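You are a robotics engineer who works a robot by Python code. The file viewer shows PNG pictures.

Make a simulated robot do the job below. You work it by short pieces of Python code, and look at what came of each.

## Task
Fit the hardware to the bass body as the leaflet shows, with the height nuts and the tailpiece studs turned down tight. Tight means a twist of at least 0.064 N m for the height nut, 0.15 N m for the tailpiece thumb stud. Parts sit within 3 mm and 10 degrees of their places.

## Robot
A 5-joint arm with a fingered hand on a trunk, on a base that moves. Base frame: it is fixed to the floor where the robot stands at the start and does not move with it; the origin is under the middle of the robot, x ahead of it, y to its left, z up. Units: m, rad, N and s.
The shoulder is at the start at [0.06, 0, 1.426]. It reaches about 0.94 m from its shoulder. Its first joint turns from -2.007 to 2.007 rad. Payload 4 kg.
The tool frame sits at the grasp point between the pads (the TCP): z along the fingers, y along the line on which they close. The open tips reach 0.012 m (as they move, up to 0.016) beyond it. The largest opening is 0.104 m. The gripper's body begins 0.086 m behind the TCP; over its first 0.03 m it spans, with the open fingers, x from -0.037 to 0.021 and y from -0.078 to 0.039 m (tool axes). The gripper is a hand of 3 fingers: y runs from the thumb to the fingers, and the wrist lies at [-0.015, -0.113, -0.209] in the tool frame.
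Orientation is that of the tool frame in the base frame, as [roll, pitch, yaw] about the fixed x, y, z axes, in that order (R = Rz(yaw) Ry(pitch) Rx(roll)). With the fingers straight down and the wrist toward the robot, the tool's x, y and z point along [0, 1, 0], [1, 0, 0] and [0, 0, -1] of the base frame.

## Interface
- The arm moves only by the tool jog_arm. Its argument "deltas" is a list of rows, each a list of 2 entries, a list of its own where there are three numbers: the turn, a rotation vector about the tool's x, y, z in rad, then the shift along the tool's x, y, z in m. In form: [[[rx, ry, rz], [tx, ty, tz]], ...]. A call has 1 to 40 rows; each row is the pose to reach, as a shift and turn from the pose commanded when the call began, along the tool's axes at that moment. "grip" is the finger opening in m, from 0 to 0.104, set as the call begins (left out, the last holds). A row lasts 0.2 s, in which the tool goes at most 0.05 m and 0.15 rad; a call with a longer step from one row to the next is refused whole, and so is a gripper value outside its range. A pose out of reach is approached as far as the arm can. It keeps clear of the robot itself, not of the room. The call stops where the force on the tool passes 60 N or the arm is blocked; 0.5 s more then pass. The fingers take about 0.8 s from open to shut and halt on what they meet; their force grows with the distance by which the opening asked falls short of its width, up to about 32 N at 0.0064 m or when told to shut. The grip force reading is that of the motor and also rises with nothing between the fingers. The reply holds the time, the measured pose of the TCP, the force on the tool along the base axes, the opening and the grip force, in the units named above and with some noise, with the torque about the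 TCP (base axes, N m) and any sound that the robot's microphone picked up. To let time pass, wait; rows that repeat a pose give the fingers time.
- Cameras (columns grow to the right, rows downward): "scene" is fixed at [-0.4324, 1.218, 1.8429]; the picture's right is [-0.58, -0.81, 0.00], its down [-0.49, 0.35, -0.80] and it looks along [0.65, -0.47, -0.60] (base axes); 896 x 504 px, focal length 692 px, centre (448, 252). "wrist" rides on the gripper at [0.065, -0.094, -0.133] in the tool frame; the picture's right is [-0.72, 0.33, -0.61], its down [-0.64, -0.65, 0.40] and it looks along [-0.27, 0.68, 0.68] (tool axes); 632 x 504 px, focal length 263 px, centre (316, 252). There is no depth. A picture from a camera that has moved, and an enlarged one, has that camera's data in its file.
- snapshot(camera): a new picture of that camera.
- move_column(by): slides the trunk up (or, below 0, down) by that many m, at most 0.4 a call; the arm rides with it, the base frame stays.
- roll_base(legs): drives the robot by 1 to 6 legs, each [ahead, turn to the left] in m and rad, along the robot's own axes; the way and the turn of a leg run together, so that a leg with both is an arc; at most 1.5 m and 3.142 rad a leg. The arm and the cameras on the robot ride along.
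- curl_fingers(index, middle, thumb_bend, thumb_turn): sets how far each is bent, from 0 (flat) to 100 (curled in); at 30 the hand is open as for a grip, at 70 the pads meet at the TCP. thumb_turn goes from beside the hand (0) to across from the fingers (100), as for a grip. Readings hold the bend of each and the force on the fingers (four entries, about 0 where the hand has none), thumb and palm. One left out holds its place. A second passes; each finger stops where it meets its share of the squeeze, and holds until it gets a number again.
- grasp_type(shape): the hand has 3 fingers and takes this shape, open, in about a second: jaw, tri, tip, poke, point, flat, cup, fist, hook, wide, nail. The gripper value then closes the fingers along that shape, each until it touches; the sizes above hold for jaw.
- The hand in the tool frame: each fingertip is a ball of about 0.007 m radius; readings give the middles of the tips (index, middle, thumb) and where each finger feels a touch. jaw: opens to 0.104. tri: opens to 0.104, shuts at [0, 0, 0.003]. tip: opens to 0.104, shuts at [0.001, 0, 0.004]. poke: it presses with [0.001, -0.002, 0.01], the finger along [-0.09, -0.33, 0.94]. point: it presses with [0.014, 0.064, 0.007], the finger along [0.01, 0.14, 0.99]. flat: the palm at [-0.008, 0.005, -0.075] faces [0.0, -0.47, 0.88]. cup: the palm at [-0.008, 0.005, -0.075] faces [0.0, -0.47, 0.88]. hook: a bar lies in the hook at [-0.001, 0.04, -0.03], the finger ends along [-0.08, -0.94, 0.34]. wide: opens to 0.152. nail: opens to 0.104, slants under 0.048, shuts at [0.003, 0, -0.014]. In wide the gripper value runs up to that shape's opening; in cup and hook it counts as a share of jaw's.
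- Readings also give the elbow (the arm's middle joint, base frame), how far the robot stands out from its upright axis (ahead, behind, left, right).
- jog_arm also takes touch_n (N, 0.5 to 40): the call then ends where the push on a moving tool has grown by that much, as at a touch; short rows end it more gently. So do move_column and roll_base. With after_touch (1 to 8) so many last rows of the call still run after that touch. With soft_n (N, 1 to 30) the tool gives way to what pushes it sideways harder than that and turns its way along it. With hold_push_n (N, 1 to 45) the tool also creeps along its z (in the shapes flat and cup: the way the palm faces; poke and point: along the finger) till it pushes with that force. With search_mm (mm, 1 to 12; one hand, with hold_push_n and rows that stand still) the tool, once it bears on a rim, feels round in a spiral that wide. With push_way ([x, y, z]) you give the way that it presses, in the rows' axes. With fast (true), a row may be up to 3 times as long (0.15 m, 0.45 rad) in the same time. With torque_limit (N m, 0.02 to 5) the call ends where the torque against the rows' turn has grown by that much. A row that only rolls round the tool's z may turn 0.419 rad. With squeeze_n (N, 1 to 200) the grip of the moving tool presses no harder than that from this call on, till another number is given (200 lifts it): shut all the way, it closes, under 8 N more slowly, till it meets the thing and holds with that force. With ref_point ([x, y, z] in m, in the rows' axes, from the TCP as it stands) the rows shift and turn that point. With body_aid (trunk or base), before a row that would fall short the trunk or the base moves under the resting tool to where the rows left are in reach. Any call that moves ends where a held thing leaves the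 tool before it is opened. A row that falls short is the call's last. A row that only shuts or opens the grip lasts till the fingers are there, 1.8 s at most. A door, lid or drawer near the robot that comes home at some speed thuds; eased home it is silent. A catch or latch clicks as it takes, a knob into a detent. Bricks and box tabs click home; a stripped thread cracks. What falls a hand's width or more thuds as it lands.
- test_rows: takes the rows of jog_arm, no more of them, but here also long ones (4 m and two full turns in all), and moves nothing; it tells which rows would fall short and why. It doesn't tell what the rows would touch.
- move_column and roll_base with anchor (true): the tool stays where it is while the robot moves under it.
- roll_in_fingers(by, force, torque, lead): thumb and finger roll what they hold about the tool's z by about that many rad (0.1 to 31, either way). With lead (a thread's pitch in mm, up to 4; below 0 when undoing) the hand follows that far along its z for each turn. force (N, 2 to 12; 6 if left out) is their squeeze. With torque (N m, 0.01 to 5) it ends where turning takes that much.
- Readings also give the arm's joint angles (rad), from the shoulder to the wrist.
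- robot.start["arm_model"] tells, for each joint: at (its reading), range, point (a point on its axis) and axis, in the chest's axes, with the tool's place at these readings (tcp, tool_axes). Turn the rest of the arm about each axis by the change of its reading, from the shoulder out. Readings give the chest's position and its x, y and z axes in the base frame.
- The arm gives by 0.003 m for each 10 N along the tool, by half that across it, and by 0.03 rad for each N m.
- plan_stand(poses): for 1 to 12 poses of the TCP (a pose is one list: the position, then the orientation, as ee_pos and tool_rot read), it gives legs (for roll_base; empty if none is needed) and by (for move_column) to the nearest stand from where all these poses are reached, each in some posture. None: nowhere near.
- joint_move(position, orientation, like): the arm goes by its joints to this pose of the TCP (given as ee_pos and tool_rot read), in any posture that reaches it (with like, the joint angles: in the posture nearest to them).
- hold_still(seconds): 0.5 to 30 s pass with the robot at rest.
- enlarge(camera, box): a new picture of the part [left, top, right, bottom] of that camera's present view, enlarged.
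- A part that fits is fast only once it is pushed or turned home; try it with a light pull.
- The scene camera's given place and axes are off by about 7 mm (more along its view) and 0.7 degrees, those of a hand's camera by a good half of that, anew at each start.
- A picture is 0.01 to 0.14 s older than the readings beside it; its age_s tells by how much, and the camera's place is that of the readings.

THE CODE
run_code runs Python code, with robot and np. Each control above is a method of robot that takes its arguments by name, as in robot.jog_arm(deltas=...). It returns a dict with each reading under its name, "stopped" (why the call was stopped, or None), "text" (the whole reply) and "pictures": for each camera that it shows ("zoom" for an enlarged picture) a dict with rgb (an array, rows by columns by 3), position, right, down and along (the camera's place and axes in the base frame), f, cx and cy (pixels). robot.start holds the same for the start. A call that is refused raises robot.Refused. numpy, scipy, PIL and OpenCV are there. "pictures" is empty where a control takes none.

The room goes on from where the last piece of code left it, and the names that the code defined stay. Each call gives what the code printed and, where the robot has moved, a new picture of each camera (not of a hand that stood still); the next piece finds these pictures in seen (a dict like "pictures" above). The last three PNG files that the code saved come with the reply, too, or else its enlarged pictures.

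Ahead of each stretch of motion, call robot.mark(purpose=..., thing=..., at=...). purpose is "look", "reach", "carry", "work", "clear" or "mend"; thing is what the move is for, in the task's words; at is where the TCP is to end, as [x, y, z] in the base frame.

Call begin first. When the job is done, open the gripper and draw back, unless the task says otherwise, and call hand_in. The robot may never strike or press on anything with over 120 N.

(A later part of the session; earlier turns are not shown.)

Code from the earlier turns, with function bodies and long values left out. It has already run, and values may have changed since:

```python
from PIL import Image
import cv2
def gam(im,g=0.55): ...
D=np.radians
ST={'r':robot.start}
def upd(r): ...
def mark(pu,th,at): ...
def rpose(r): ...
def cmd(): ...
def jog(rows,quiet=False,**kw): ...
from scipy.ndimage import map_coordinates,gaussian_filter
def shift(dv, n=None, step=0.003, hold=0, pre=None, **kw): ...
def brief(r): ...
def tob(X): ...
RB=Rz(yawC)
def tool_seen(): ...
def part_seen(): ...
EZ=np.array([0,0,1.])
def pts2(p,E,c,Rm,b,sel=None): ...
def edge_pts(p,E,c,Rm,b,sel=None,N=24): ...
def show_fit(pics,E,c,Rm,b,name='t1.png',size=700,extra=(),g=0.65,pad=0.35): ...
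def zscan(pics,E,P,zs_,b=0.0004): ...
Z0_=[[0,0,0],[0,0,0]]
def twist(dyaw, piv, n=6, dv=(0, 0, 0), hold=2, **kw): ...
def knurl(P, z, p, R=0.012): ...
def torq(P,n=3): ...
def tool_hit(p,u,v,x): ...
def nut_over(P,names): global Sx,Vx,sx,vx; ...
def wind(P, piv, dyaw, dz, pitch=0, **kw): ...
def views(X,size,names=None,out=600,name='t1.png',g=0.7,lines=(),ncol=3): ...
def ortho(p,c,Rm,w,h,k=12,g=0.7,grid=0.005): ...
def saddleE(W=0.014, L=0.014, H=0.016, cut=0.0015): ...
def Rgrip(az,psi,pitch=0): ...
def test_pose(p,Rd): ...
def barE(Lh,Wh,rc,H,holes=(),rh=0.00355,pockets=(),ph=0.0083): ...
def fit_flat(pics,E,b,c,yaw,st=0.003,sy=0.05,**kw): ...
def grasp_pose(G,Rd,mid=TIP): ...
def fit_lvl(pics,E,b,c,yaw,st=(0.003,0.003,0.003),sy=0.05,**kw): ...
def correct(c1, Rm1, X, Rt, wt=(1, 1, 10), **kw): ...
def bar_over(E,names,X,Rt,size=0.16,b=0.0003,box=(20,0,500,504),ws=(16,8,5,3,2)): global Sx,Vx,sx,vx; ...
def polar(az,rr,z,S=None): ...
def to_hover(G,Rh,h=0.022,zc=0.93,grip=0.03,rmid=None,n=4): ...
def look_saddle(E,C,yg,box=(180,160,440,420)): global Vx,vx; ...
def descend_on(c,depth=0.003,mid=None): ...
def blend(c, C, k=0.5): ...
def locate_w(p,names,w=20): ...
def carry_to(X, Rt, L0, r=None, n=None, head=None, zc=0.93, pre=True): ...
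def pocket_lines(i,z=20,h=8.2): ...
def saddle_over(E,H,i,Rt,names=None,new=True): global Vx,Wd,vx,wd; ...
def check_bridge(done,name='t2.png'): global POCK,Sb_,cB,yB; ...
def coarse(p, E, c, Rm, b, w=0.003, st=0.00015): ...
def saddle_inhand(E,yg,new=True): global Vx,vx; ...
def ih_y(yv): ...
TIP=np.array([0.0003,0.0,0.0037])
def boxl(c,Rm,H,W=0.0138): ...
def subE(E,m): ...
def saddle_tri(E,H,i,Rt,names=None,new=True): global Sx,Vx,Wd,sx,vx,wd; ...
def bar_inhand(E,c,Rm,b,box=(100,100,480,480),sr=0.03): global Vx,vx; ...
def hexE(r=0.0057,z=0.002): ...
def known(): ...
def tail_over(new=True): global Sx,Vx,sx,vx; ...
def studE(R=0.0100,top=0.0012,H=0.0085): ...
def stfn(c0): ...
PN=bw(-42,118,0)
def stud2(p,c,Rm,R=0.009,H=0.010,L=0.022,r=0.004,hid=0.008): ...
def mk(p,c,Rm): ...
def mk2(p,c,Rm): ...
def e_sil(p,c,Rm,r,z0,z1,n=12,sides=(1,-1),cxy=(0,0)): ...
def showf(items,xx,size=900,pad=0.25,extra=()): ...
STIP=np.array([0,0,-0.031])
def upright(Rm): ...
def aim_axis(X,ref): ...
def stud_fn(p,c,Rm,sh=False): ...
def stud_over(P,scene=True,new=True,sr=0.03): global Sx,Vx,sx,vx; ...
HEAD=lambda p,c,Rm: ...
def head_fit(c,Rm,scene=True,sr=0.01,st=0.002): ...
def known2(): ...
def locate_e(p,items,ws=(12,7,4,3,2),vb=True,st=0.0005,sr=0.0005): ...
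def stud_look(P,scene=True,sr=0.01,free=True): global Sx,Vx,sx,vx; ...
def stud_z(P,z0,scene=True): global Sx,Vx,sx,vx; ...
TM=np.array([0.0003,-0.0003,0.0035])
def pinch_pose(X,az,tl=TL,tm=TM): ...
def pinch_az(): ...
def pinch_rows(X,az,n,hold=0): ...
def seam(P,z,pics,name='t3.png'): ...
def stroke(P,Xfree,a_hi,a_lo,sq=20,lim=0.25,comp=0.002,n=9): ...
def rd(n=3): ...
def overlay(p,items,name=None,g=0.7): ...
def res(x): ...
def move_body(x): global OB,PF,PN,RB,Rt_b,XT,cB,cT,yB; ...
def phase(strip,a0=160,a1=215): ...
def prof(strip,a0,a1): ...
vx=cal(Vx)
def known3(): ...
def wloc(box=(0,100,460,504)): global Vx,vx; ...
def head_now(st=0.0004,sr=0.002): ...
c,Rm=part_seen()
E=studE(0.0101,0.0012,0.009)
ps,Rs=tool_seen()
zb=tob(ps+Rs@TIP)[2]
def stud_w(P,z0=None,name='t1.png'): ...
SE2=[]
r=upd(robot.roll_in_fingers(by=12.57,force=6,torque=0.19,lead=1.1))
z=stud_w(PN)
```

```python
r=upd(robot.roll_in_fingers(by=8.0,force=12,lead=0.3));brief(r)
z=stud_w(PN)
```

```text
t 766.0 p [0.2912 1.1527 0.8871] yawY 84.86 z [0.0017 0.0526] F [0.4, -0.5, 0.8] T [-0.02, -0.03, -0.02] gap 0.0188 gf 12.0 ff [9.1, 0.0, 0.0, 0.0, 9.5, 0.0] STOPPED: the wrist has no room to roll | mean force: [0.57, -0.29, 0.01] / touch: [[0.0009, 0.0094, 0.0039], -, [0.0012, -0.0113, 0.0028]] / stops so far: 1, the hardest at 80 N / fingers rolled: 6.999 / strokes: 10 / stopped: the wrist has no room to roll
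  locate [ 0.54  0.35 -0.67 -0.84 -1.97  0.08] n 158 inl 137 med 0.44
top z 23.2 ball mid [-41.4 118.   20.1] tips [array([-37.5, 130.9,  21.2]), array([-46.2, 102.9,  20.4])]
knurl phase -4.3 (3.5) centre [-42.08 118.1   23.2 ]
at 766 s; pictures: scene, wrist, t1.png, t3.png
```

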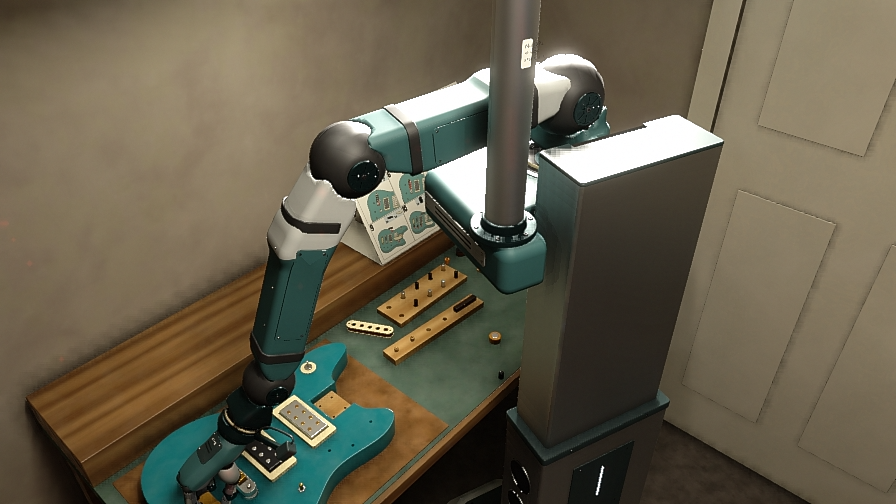

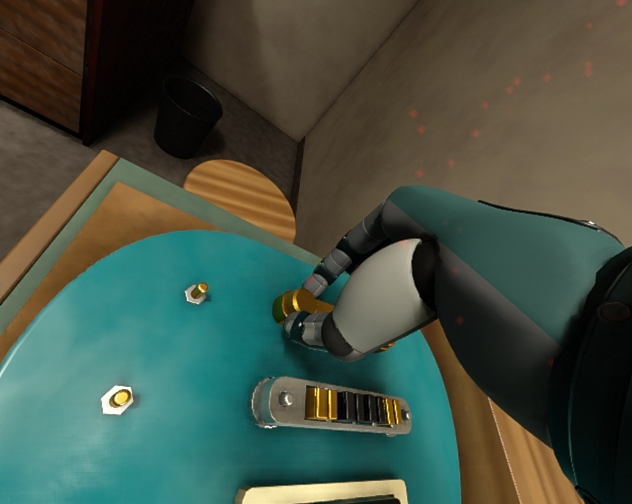

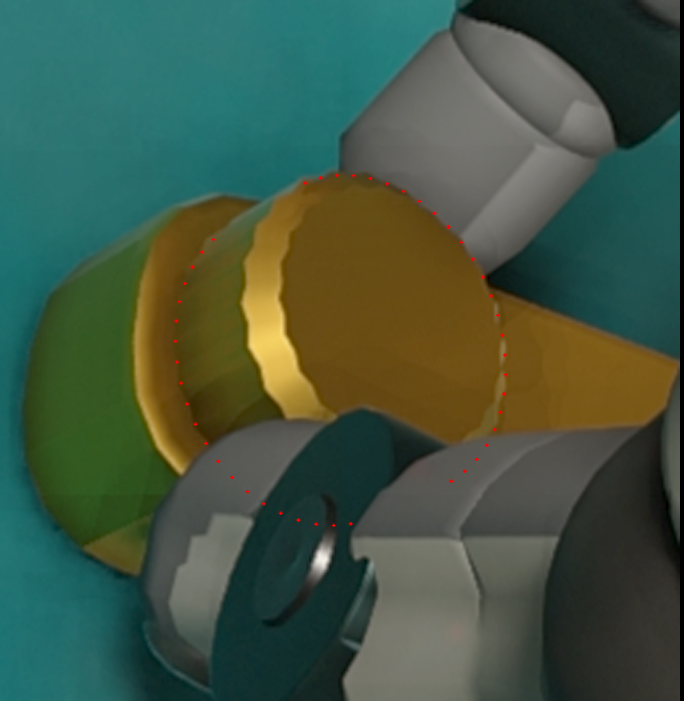

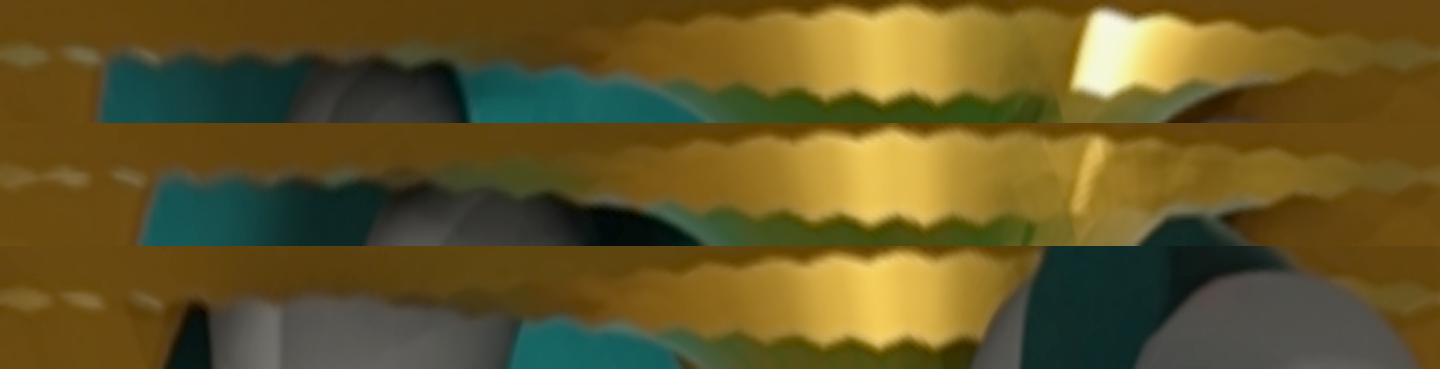

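```python
def tw(P,da,n=2,X=None,**kw):
    p0,Rc=cmd();X=p0+Rc@TM if X is None else X
    r=jog(pinch_rows(X,pinch_az()+D(da),n),**kw);t=r['fingertips'];print('tips',t[0],t[2],'line az %.1f'%np.degrees(np.arctan2(*(rpose(r)[1]@(np.array(t[0])-t[2]))[1::-1])))
    return r
t=ST['r']['fingertips'];print('line az %.1f'%np.degrees(np.arctan2(*(rpose(ST['r'])[1]@(np.array(t[0])-t[2]))[1::-1])))
tw(PN,-6,grip=0,squeeze_n=16);z=stud_w(PN,0.0231)
tw(PN,-6);z=stud_w(PN,0.0231);rd(1)
```

```text
line az 87.0
t 766.9 p [0.2915 1.1524 0.8873] yawY 78.89 z [-0.067   0.0795] F [0.0, -0.2, 1.3] T [-0.02, -0.02, 0.0] gap 0.0163 gf 11.1 ff [9.2, 0.1, 0.0, 0.0, 10.4, 0.0] | touch: [[0.0008, 0.0094, 0.0039], -, [-0.0013, -0.0106, 0.0028]] / stops so far: 1, the hardest at 80 N
tips [0.0008, 0.0127, 0.0041] [-0.0006, -0.0152, 0.0035] line az 81.9
  locate [ 0.46 -1.55  0.38  1.59 -0.49 -0.72] n 143 inl 123 med 0.45
top z 23.1 ball mid [-41.6 117.9  20.2] tips [array([-36.5, 129.8,  20.5]), array([-47.2, 104. ,  19.1])]
knurl phase -4.5 (3.5) centre [-42.06 118.14  23.1 ]
t 767.7 p [0.2914 1.1529 0.8875] yawY 72.58 z [-0.1431  0.1136] F [0.9, -0.4, 0.6] T [0.03, -0.01, 0.08] gap 0.0158 gf 12.9 ff [8.8, 0.0, 0.0, 0.0, 8.8, 0.0] | touch: [[0.0001, 0.0104, 0.0061], -, [0.0001, -0.0108, 0.0028]] / stops so far: 1, the hardest at 80 N
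tips [0.0008, 0.0127, 0.0041] [-0.002, -0.0159, 0.0033] line az 78.4
  locate [-0.03 -1.53  0.06  1.05 -0.66  0.86] n 147 inl 123 med 0.5
top z 23.2 ball mid [-41.8 118.1  21.1] tips [array([-35.4, 129.4,  21.5]), array([-48. , 103.6,  19.8])]
knurl phase -4.6 (3.7) centre [-42.05 118.2   23.1 ]
[1.99, -0.47, 0.03] [0.01, -0.03, 0.07] [14.2, 0.0, 0.0, 0.0, 13.6, 0.0] 0.0158 [0.003, 0.0126, 0.0043] [-0.0021, -0.0163, 0.0026]
at 768 s; pictures: scene, wrist, t1.png, t3.png
```

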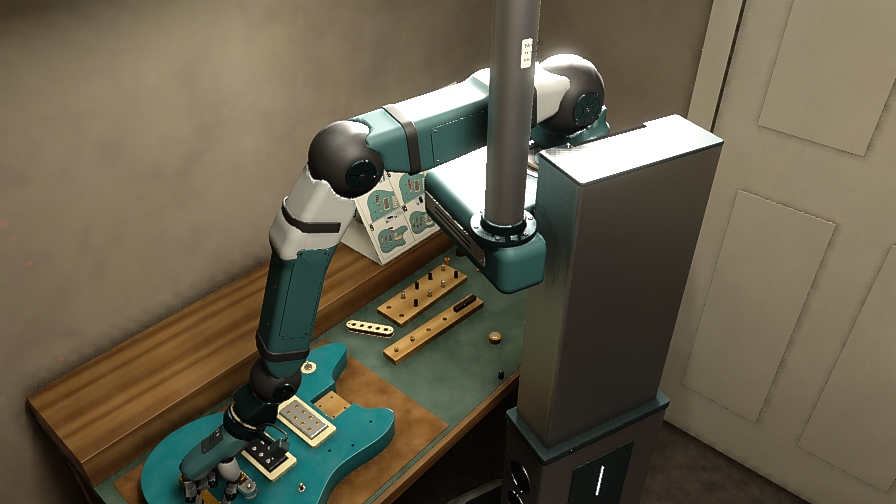

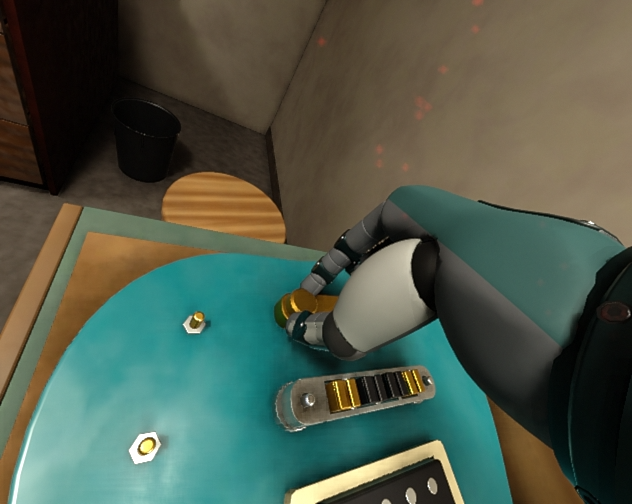

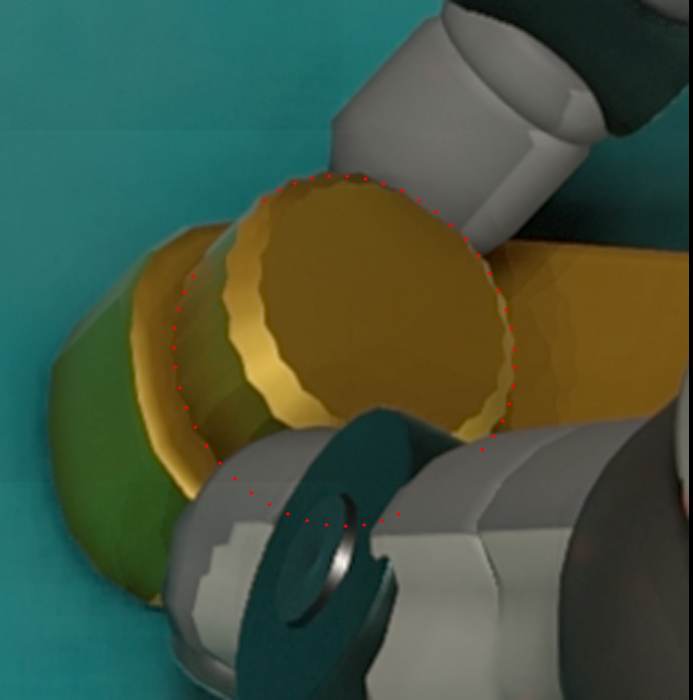

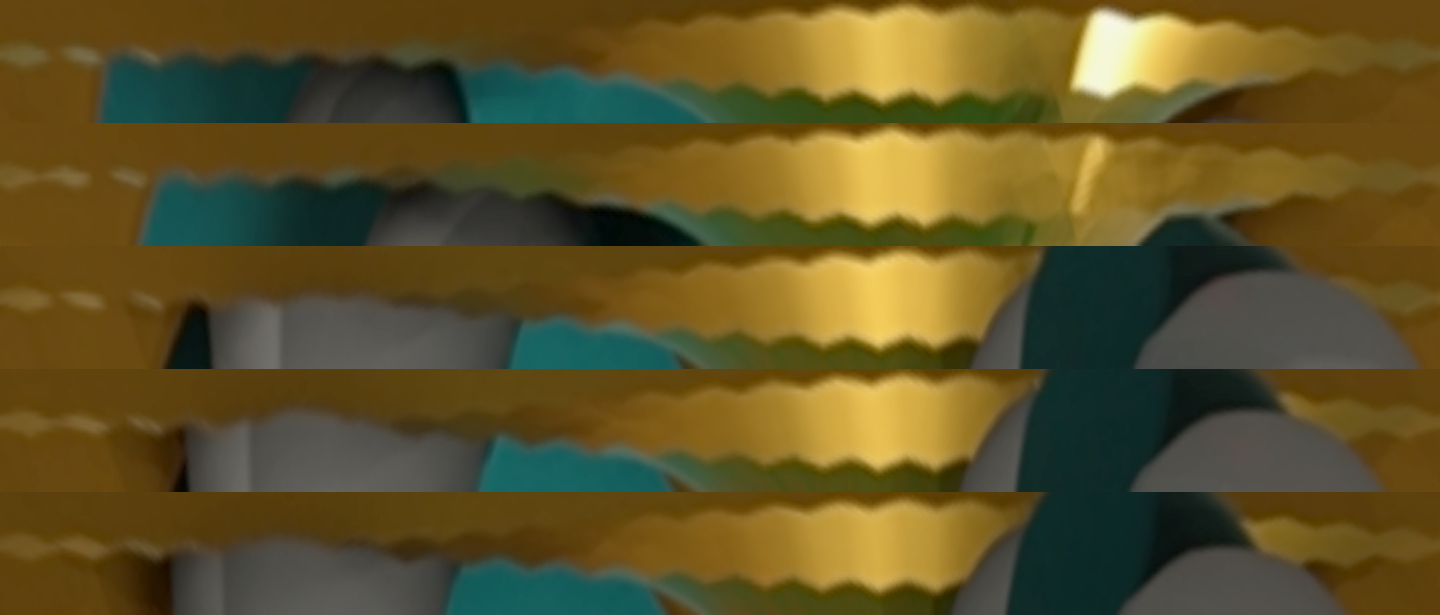

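```python
rd(3);print(ST['r']['grip_force'],[l for l in ST['r']['text'].split('\n') if 'touch' in l or 'bend' in l])
z=stud_w(PN,0.0231)
```

```text
[1.22, 0.04, 0.12] [0.08, -0.01, 0.13] [16.3, 0.0, 0.0, 0.0, 15.5, 0.0] 0.0159 [-0.001, 0.0133, 0.0043] [-0.0034, -0.0159, 0.0016]
[2.51, 0.12, 0.59] [0.03, 0.02, 0.1] [16.5, 0.0, 0.0, 0.0, 15.4, 0.1] 0.0158 [-0.001, 0.0133, 0.0043] [-0.0018, -0.016, 0.0024]
[1.99, 0.05, 0.3] [-0.01, -0.01, 0.17] [16.5, 0.0, 0.0, 0.1, 15.4, 0.0] 0.0158 [-0.001, 0.0133, 0.0043] [-0.0018, -0.016, 0.0024]
15.9 ['bend: [65.0, 100.0, 63.0, 100.0]', 'touch: [[-0.0025, 0.0111, 0.0067], -, [-0.001, -0.011, 0.0032]]']
  locate [ 1.21 -1.19 -0.75  1.86 -0.54 -0.29] n 148 inl 130 med 0.45
top z 23.1 ball mid [-42.5 118.2  20.7] tips [array([-34.4, 129.2,  20.6]), array([-48.8, 103.6,  20.3])]
knurl phase -4.3 (3.7) centre [-42.07 118.21  23.1 ]
at 770 s; pictures: scene, wrist, t1.png, t3.png
```

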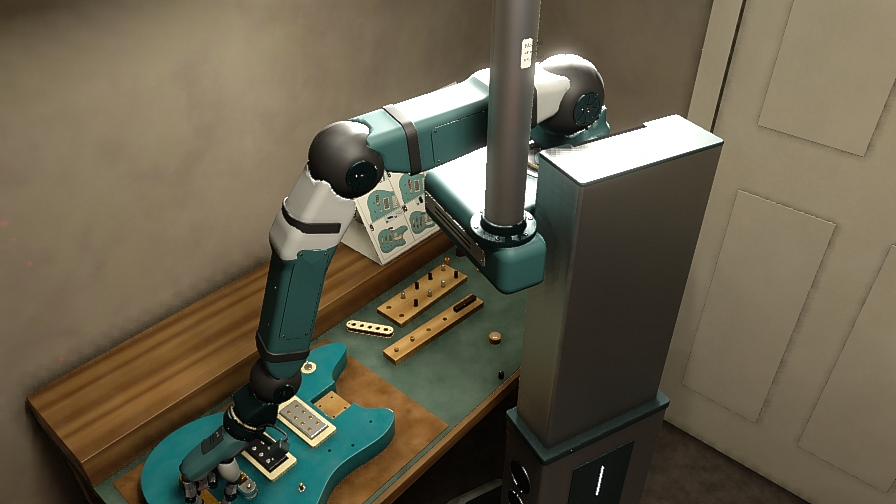

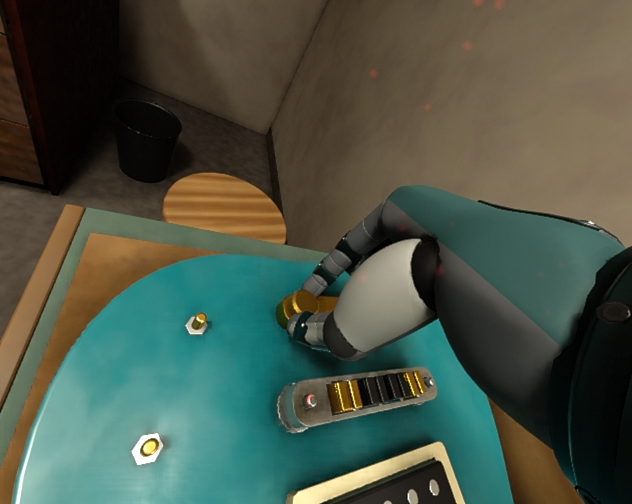

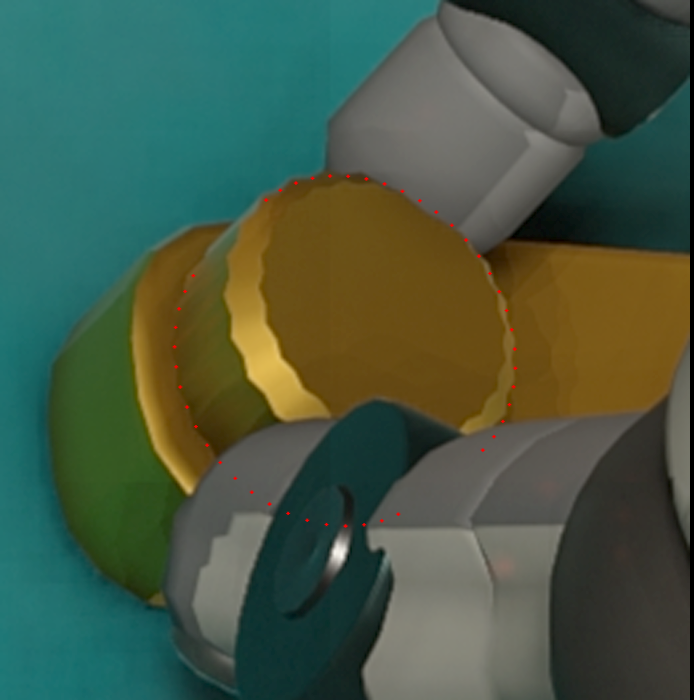

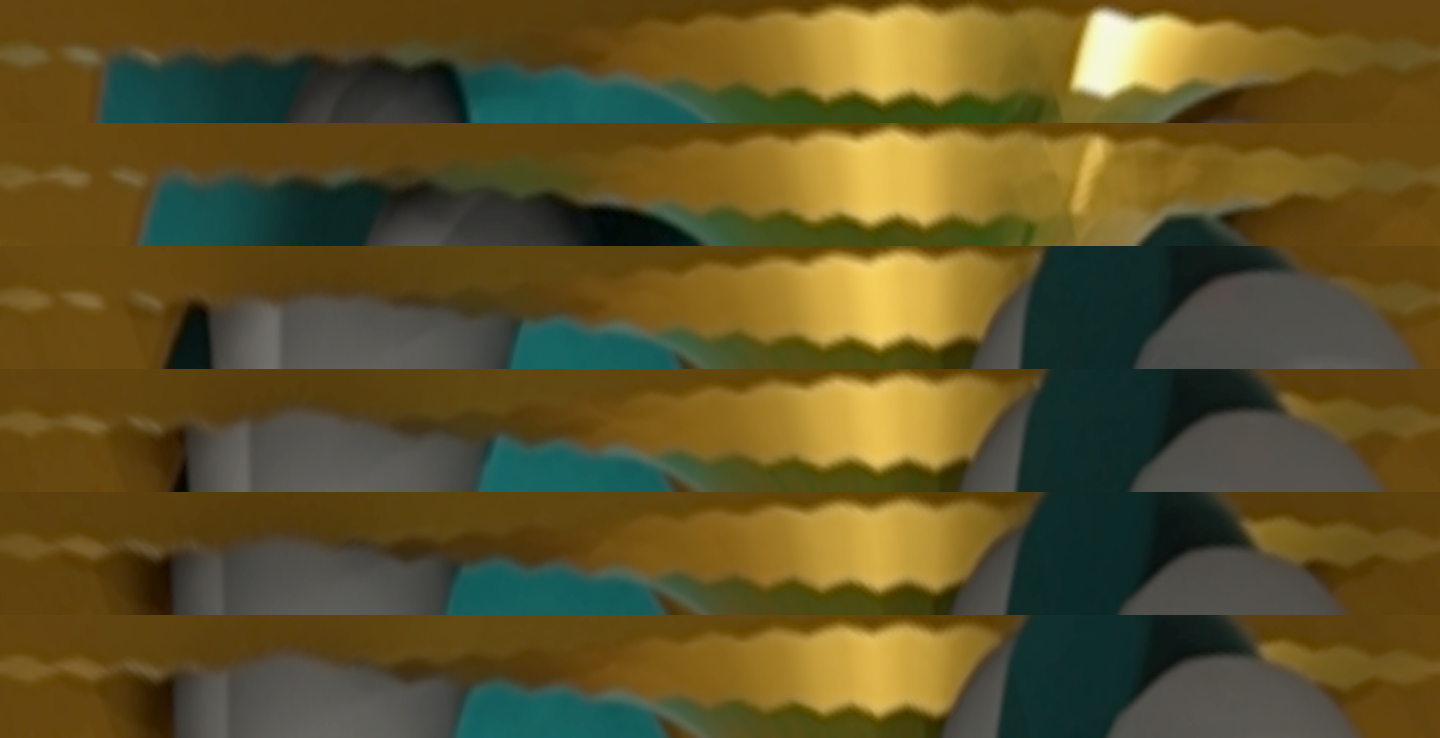

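```python
ps,Rs=tool_seen();p0,Rc=cmd();Xc=p0+Rc@TM;Xs=ps+Rs@TM
Xn=Xc+(PN+EZ*0.0194-Xs)+np.array([0.002*0.4,0,0]);azb=np.arctan2(RB[1,0],RB[0,0])
jog([Z0_],grip=0.027,squeeze_n=200,quiet=True)
rows=pinch_rows(Xn,azb+D(94),8);print(robot.test_rows(deltas=rows)['text'])
jog(rows)
z=stud_w(PN,0.0231)
```

```text
every row is in reach
fingertips at the last pose, as now bent (base frame): [[0.285, 1.173, 0.884], [0.285, 1.144, 0.936], [0.299, 1.135, 0.883]]
t 773.0 p [0.2911 1.1544 0.887 ] yawY 110.45 z [0.3121 0.173 ] F [0.7, -0.4, 0.9] T [0.01, 0.01, 0.0] gap 0.0277 gf 0.0 ff [0.0, 0.1, 0.1, 0.0, 0.0, 0.0] | stops so far: 1, the hardest at 80 N
  locate [ 0.14 -0.    0.41 -0.54  1.45 -6.39] n 200 inl 156 med 0.4
top z 23.4 ball mid [-39.2 116.6  19.3] tips [array([-41.2, 137.3,  19.8]), array([-37. ,  96.7,  19.2])]
knurl phase -0.2 (2.2) centre [-41.95 118.14  23.1 ]
at 773 s; pictures: scene, wrist, t1.png, t3.png
```

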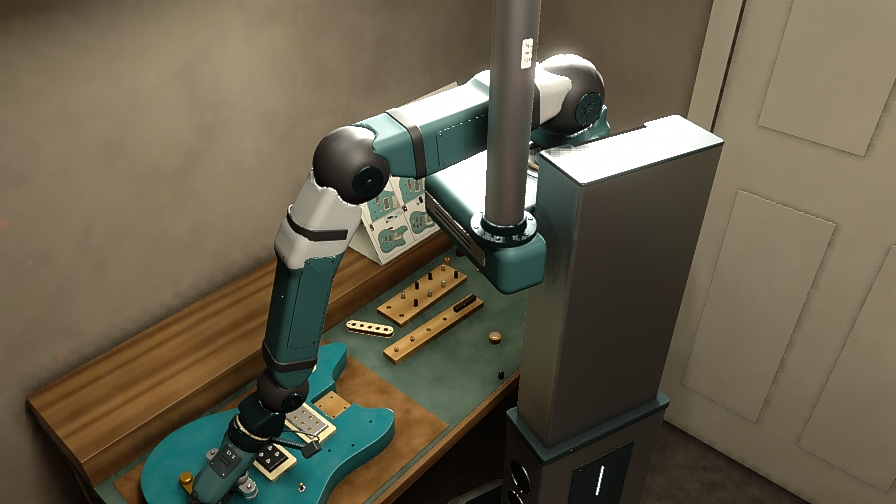

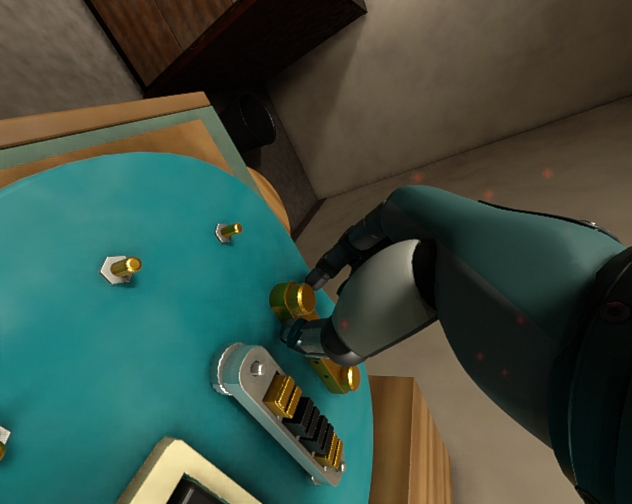

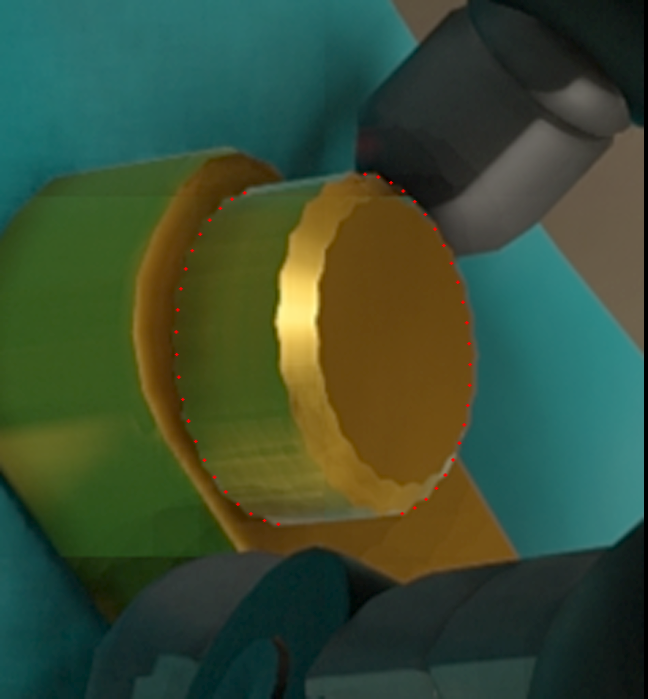

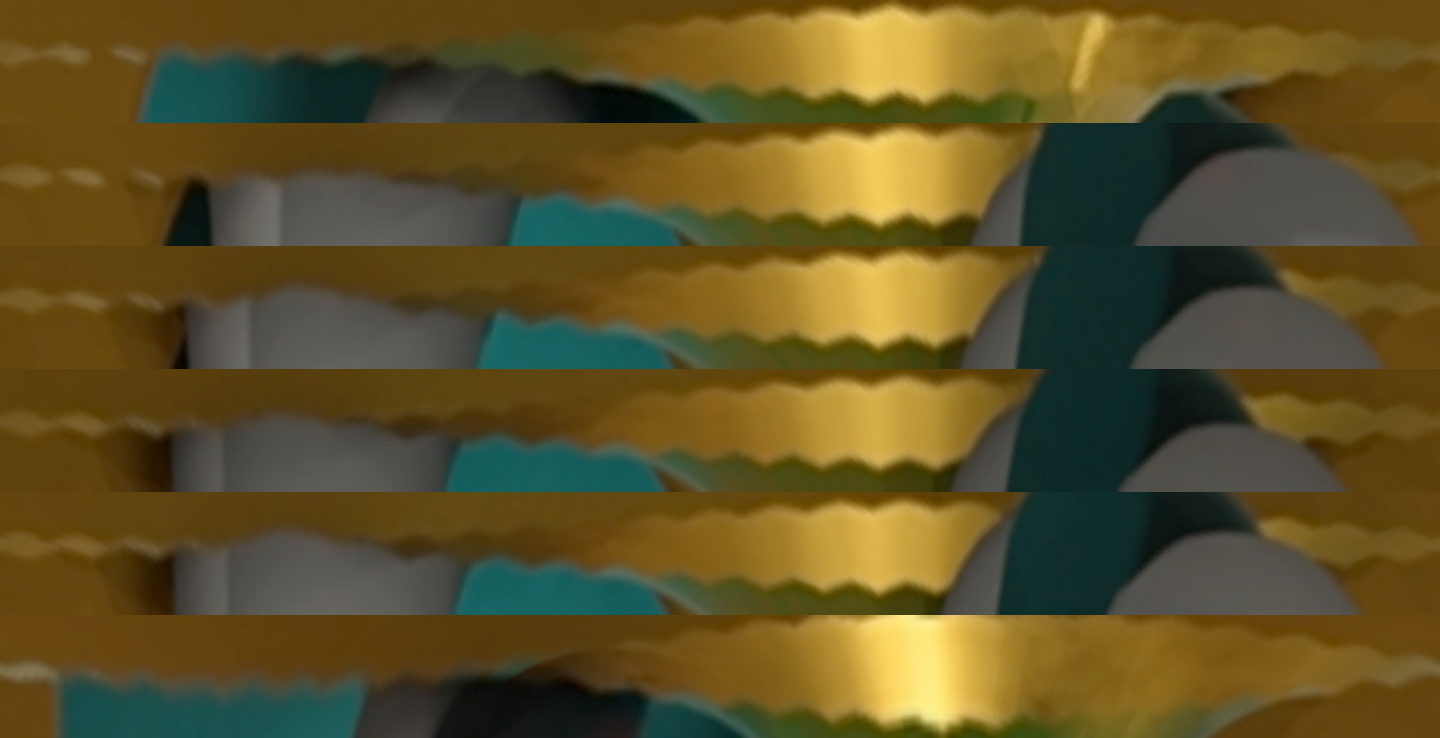

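```python
shift(RB@np.array([-0.0019,0.0012,0.0001]),n=1)
def kph(p,cc,a0=182,a1=236,ze=0.0013):
    k=knurl(np.r_[cc[:2],0],cc[2]-ze,p,R=0.0099);s=gam(cv2.resize(k.astype(np.uint8),(1440,123),interpolation=cv2.INTER_CUBIC),0.7)
    g=gaussian_filter(s.astype(float)[...,0],(2,2.5));d=-np.gradient(g,axis=0);xs=np.arange(a0*4,a1*4);r=[]
    for x_ in xs:
        j=d[30:105,x_].argmax()+30;w=np.maximum(d[j-8:j+9,x_],0)**2+1e-12;r.append((w*np.arange(j-8,j+9)).sum()/w.sum())
    r=np.array(r);th=np.radians(xs/4);A=np.stack([th*0+1,th,th**2,np.cos(24*th),np.sin(24*th)],1);kk=np.linalg.lstsq(A,r,rcond=None)[0]
    return np.degrees(np.arctan2(kk[4],kk[3]))/24,np.hypot(*kk[3:]),s
def stud_w(P,z0=0.0231,name='t1.png'):
    wloc((0,100,460,504));E=studE(0.0101,0.0012,0.009)
    z,_=zscan([vx],E,P,np.arange(0.021,0.031,0.0001));ps,Rs=tool_seen()
    print('top z %.1f'%(z*1000),'ball mid',np.round(tob(ps+Rs@TM),1),'tips',[np.round(tob(ps+Rs@np.array(t)),1) for t in ST['r']['fingertips'][::2]])
    cc,_=fit_flat([vx],E,0.0004,P+EZ*z0,0,st=0.0003,sy=1e-4,ws=(4,3,2),vb=False)
    ph,am,k=kph(vx,cc);print('knurl phase %.1f (%.1f)'%(ph,am),'centre',np.round(tob(cc),2))
    SE3.append(k);show_fit([vx],E,P+EZ*z,np.eye(3),0.0004,pad=0.5,size=700,name=name);Image.fromarray(np.vstack(SE3[-6:])).save('t3.png')
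    return z
SE3=[];z=stud_w(PN)
```

```text
t 773.6 p [0.2884 1.1539 0.8871] yawY 110.59 z [0.3105 0.177 ] F [-0.6, -0.3, -0.1] T [-0.02, 0.0, 0.0] gap 0.0277 gf 0.1 ff [0.1, 0.0, 0.0, 0.1, 0.0, 0.0] | stops so far: 1, the hardest at 80 N
  locate [ 0.61 -1.12 -0.24  0.86 -1.14 -2.53] n 200 inl 167 med 0.43
top z 23.4 ball mid [-41.6 117.9  18.7] tips [array([-43.7, 138.6,  19.2]), array([-39.3,  98. ,  18.6])]
knurl phase -5.8 (4.1) centre [-42.   118.11  23.1 ]
at 774 s; pictures: scene, wrist, t1.png, t3.png
```

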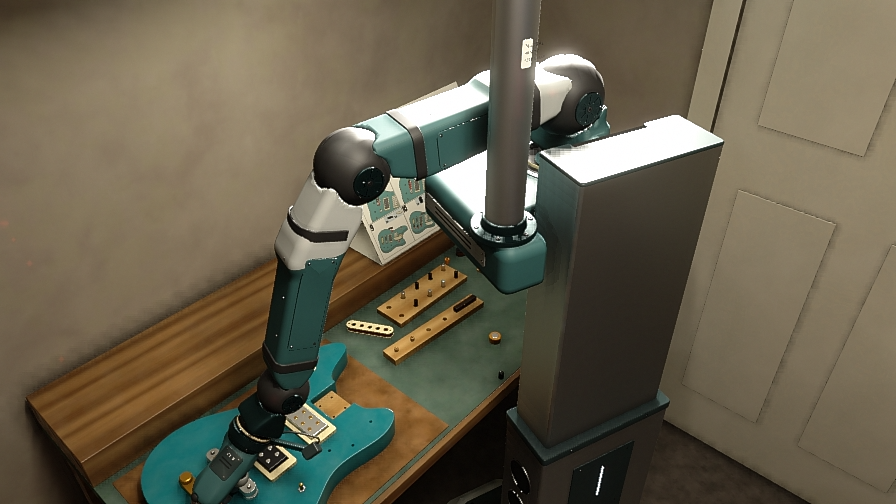

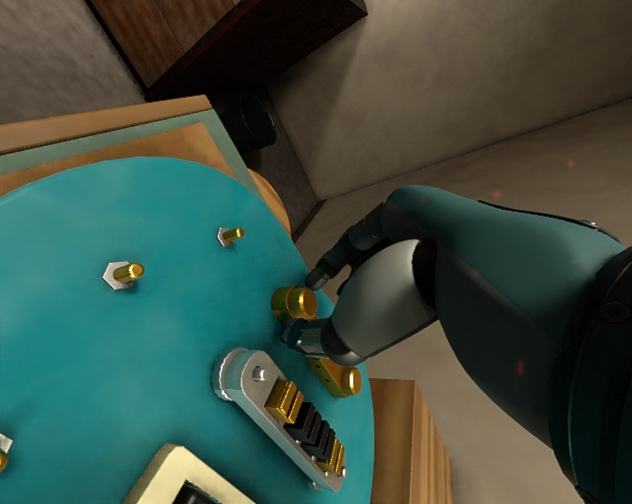

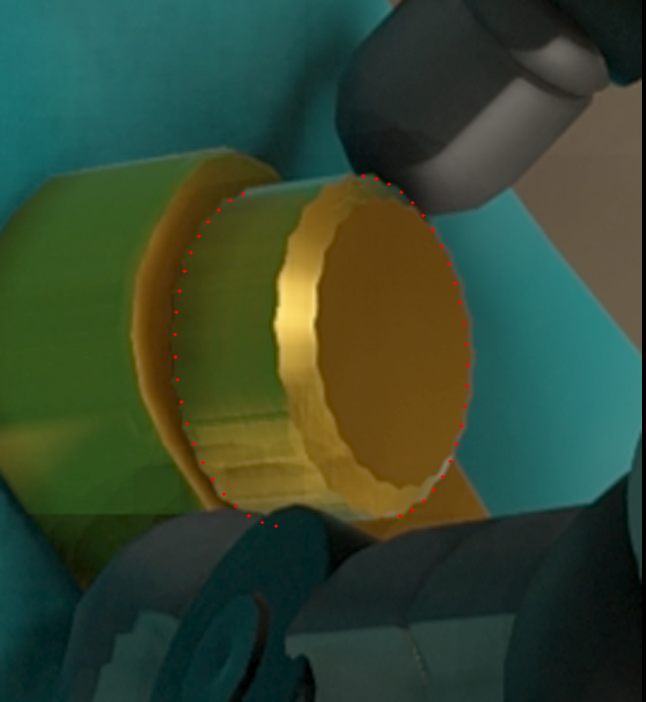

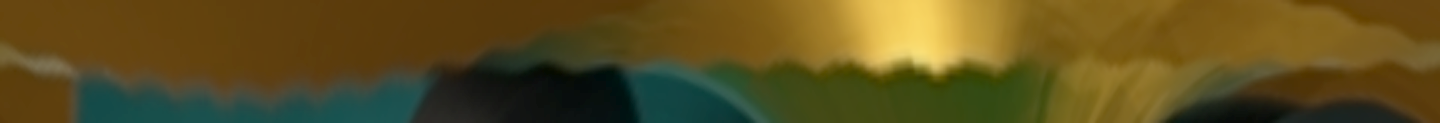

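```python
r=jog([Z0_]*4,grip=0,squeeze_n=24);print(r['fingertips'][::2])
tw(PN,-8,n=3);rd(1);z=stud_w(PN)
```

```text
t 775.5 p [0.2883 1.1539 0.8872] yawY 110.56 z [0.3091 0.1727] F [-0.4, -0.2, 0.3] T [-0.04, -0.04, 0.03] gap 0.0140 gf 24.5 ff [21.8, 0.1, 0.0, 0.0, 21.7, 0.1] | mean force: [-0.22, 0.63, 0.27] / touch: [[-0.0009, 0.0087, 0.0046], -, [-0.0008, -0.0111, 0.003]] / stops so far: 1, the hardest at 80 N
[[0.0009, 0.0112, 0.0043], [-0.001, -0.0149, 0.0021]]
t 776.6 p [0.2882 1.1542 0.8864] yawY 102.51 z [0.2145 0.1053] F [0.8, -0.4, -0.1] T [0.02, -0.02, 0.05] gap 0.0136 gf 21.9 ff [18.9, 0.0, 0.1, 0.0, 19.8, 0.0] | touch: [[0.0015, 0.0082, 0.0027], -, [-0.001, -0.0111, 0.003]] / stops so far: 1, the hardest at 80 N
tips [0.0009, 0.0112, 0.0043] [-0.0013, -0.0159, 0.002] line az 105.9
[1.39, 0.83, 0.19] [-0.03, -0.03, 0.09] [16.2, 0.0, 0.1, 0.1, 18.1, 0.0] 0.0142 [0.0009, 0.0112, 0.0043] [-0.0013, -0.0159, 0.002]
  locate [ 0.52 -1.37  0.59  0.85 -0.48 -1.54] n 188 inl 152 med 0.41
top z 23.4 ball mid [-41.6 118.6  18.9] tips [array([-41.7, 130.1,  18.6]), array([-41. , 102.8,  19.8])]
knurl phase -6.0 (3.7) centre [-41.65 118.29  23.1 ]
at 777 s; pictures: scene, wrist, t1.png, t3.png
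```

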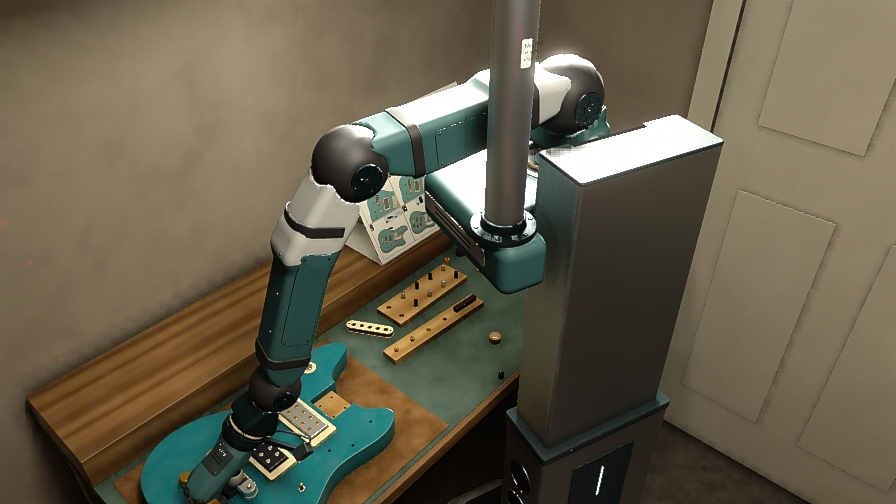

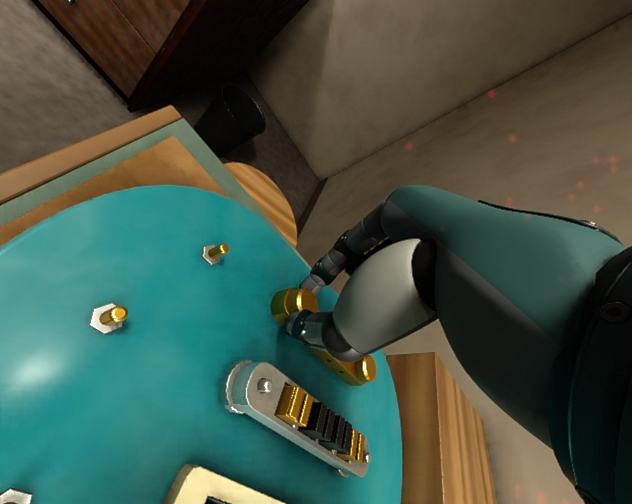

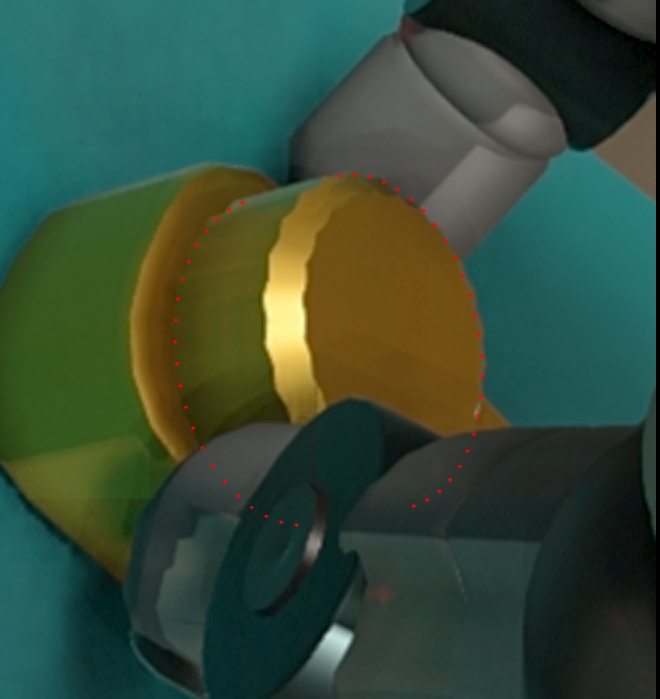

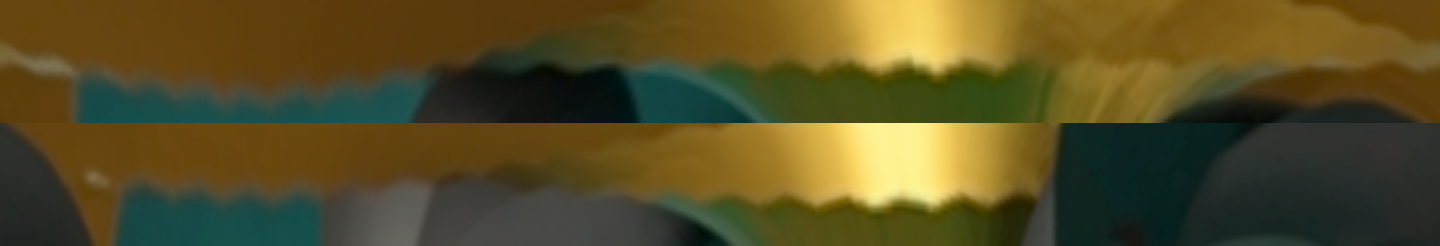

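```python
tw(PN,-9,n=3);rd(2);print(ST['r']['grip_force'],[l for l in ST['r']['text'].split('\n') if 'touch' in l]);z=stud_w(PN)
```

```text
t 778.0 p [0.2894 1.1551 0.8854] yawY 93.01 z [0.1004 0.0712] F [2.1, 0.8, 0.2] T [-0.01, -0.01, 0.1] gap 0.0137 gf 24.2 ff [20.4, 0.0, 0.0, 0.0, 22.2, 0.1] | touch: [[0.0022, 0.0079, 0.0029], -, [-0.0006, -0.0119, 0.0024]] / stops so far: 1, the hardest at 80 N
tips [0.002, 0.0111, 0.004] [-0.0029, -0.0151, 0.002] line az 103.1
[2.53, 0.68, -0.54] [-0.02, 0.01, 0.13] [22.0, 0.0, 0.0, 0.1, 24.2, 0.0] 0.0138 [0.0014, 0.0118, 0.0042] [-0.002, -0.0158, 0.0023]
[3.01, 0.42, -0.16] [-0.02, -0.04, 0.13] [21.5, 0.0, 0.1, 0.0, 24.0, 0.0] 0.0135 [0.0014, 0.0118, 0.0042] [-0.002, -0.0158, 0.0023]
23.7 ['touch: [[0.0019, 0.0073, 0.0026], -, [0.0001, -0.0123, 0.0021]]']
  locate [ 0.87  1.24  1.37 -2.78 -1.54 -0.  ] n 180 inl 155 med 0.47
top z 30.6 ball mid [-41.7 118.6  18.6] tips [array([-40.4, 130.7,  18.6]), array([-42.7, 103. ,  19.1])]
knurl phase 6.9 (4.3) centre [-41.99 118.13  23.1 ]
at 779 s; pictures: scene, wrist, t1.png, t3.png
```

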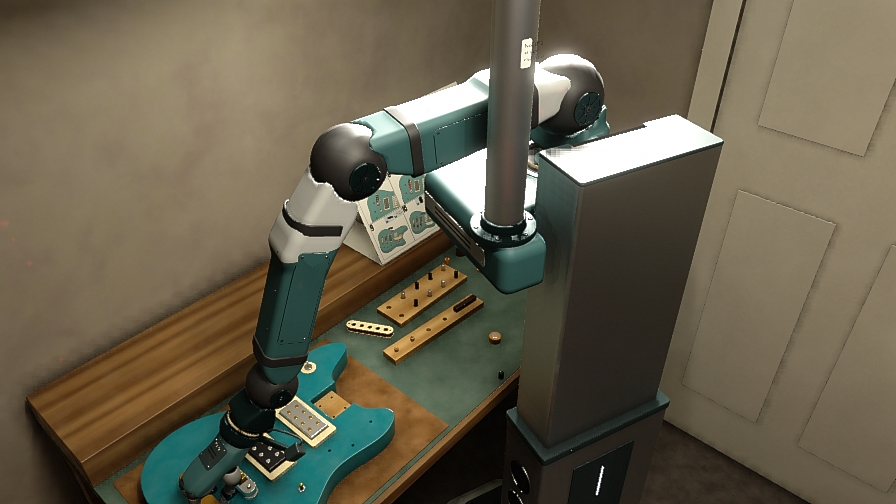

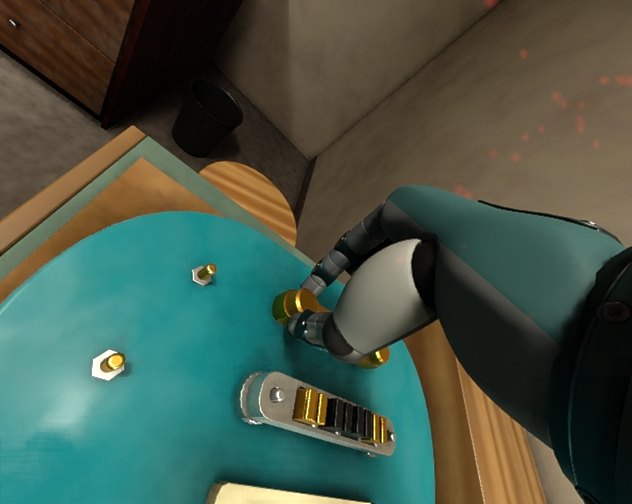

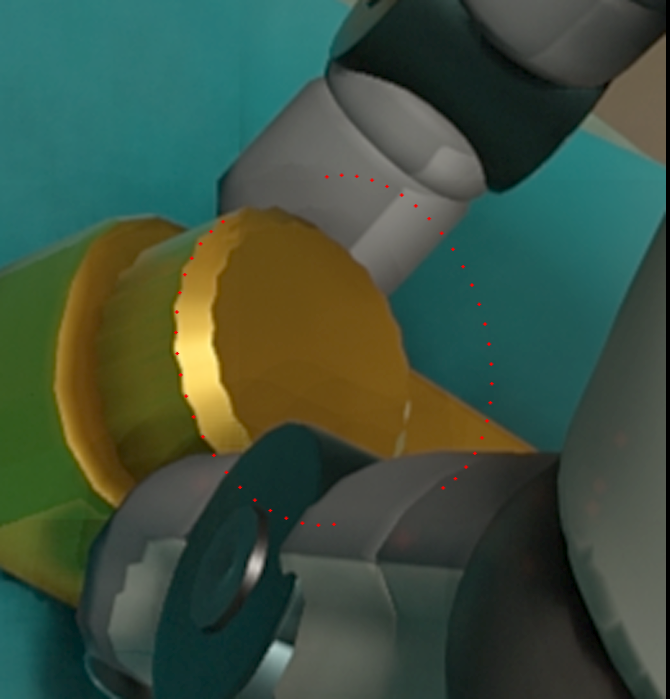

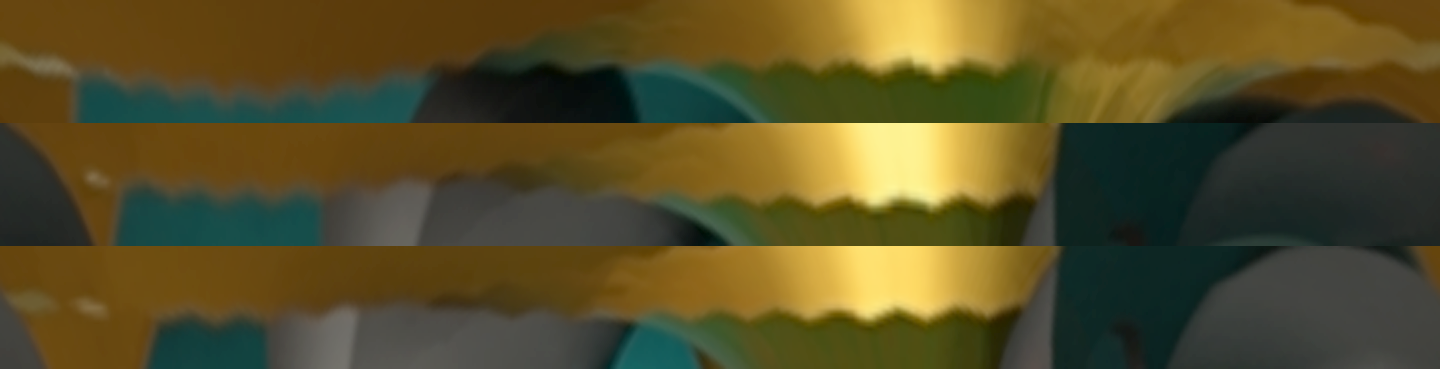

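```python
tw(PN,-8,n=4,grip=0,squeeze_n=27);rd(2);print(ST['r']['grip_force'],[l for l in ST['r']['text'].split('\n') if 'touch' in l]);z=stud_w(PN)
```

```text
t 780.1 p [0.2897 1.1546 0.8856] yawY 84.91 z [0.0026 0.0626] F [1.8, -1.0, 0.0] T [0.0, -0.02, 0.14] gap 0.0134 gf 27.0 ff [24.6, 0.0, 0.0, 0.0, 25.1, 0.0] | touch: [[0.0014, 0.0082, 0.0026], -, [-0.0008, -0.0112, 0.0023]] / stops so far: 1, the hardest at 80 N
tips [0.0014, 0.0118, 0.0042] [-0.0005, -0.0164, 0.0019] line az 88.8
[3.1, -0.74, -0.03] [-0.05, -0.04, 0.17] [25.3, 0.1, 0.0, 0.0, 26.8, 0.0] 0.0135 [0.0014, 0.0118, 0.0042] [0.0003, -0.0164, 0.0018]
[3.59, -1.44, 0.09] [-0.05, -0.06, 0.17] [25.4, 0.0, 0.0, 0.1, 26.8, 0.0] 0.0135 [0.0014, 0.0118, 0.0042] [0.0003, -0.0164, 0.0018]
27.0 ['touch: [[0.0016, 0.008, 0.0033], -, [0.0004, -0.0113, 0.002]]']
  locate [ 0.54 -0.22  0.52  0.2  -1.5   1.55] n 164 inl 138 med 0.44
top z 23.2 ball mid [-42.3 118.5  19. ] tips [array([-39.3, 130.3,  19.1]), array([-47.8, 103.3,  19.6])]
knurl phase 4.6 (4.2) centre [-42.02 118.1   23.1 ]
at 781 s; pictures: scene, wrist, t1.png, t3.png
```

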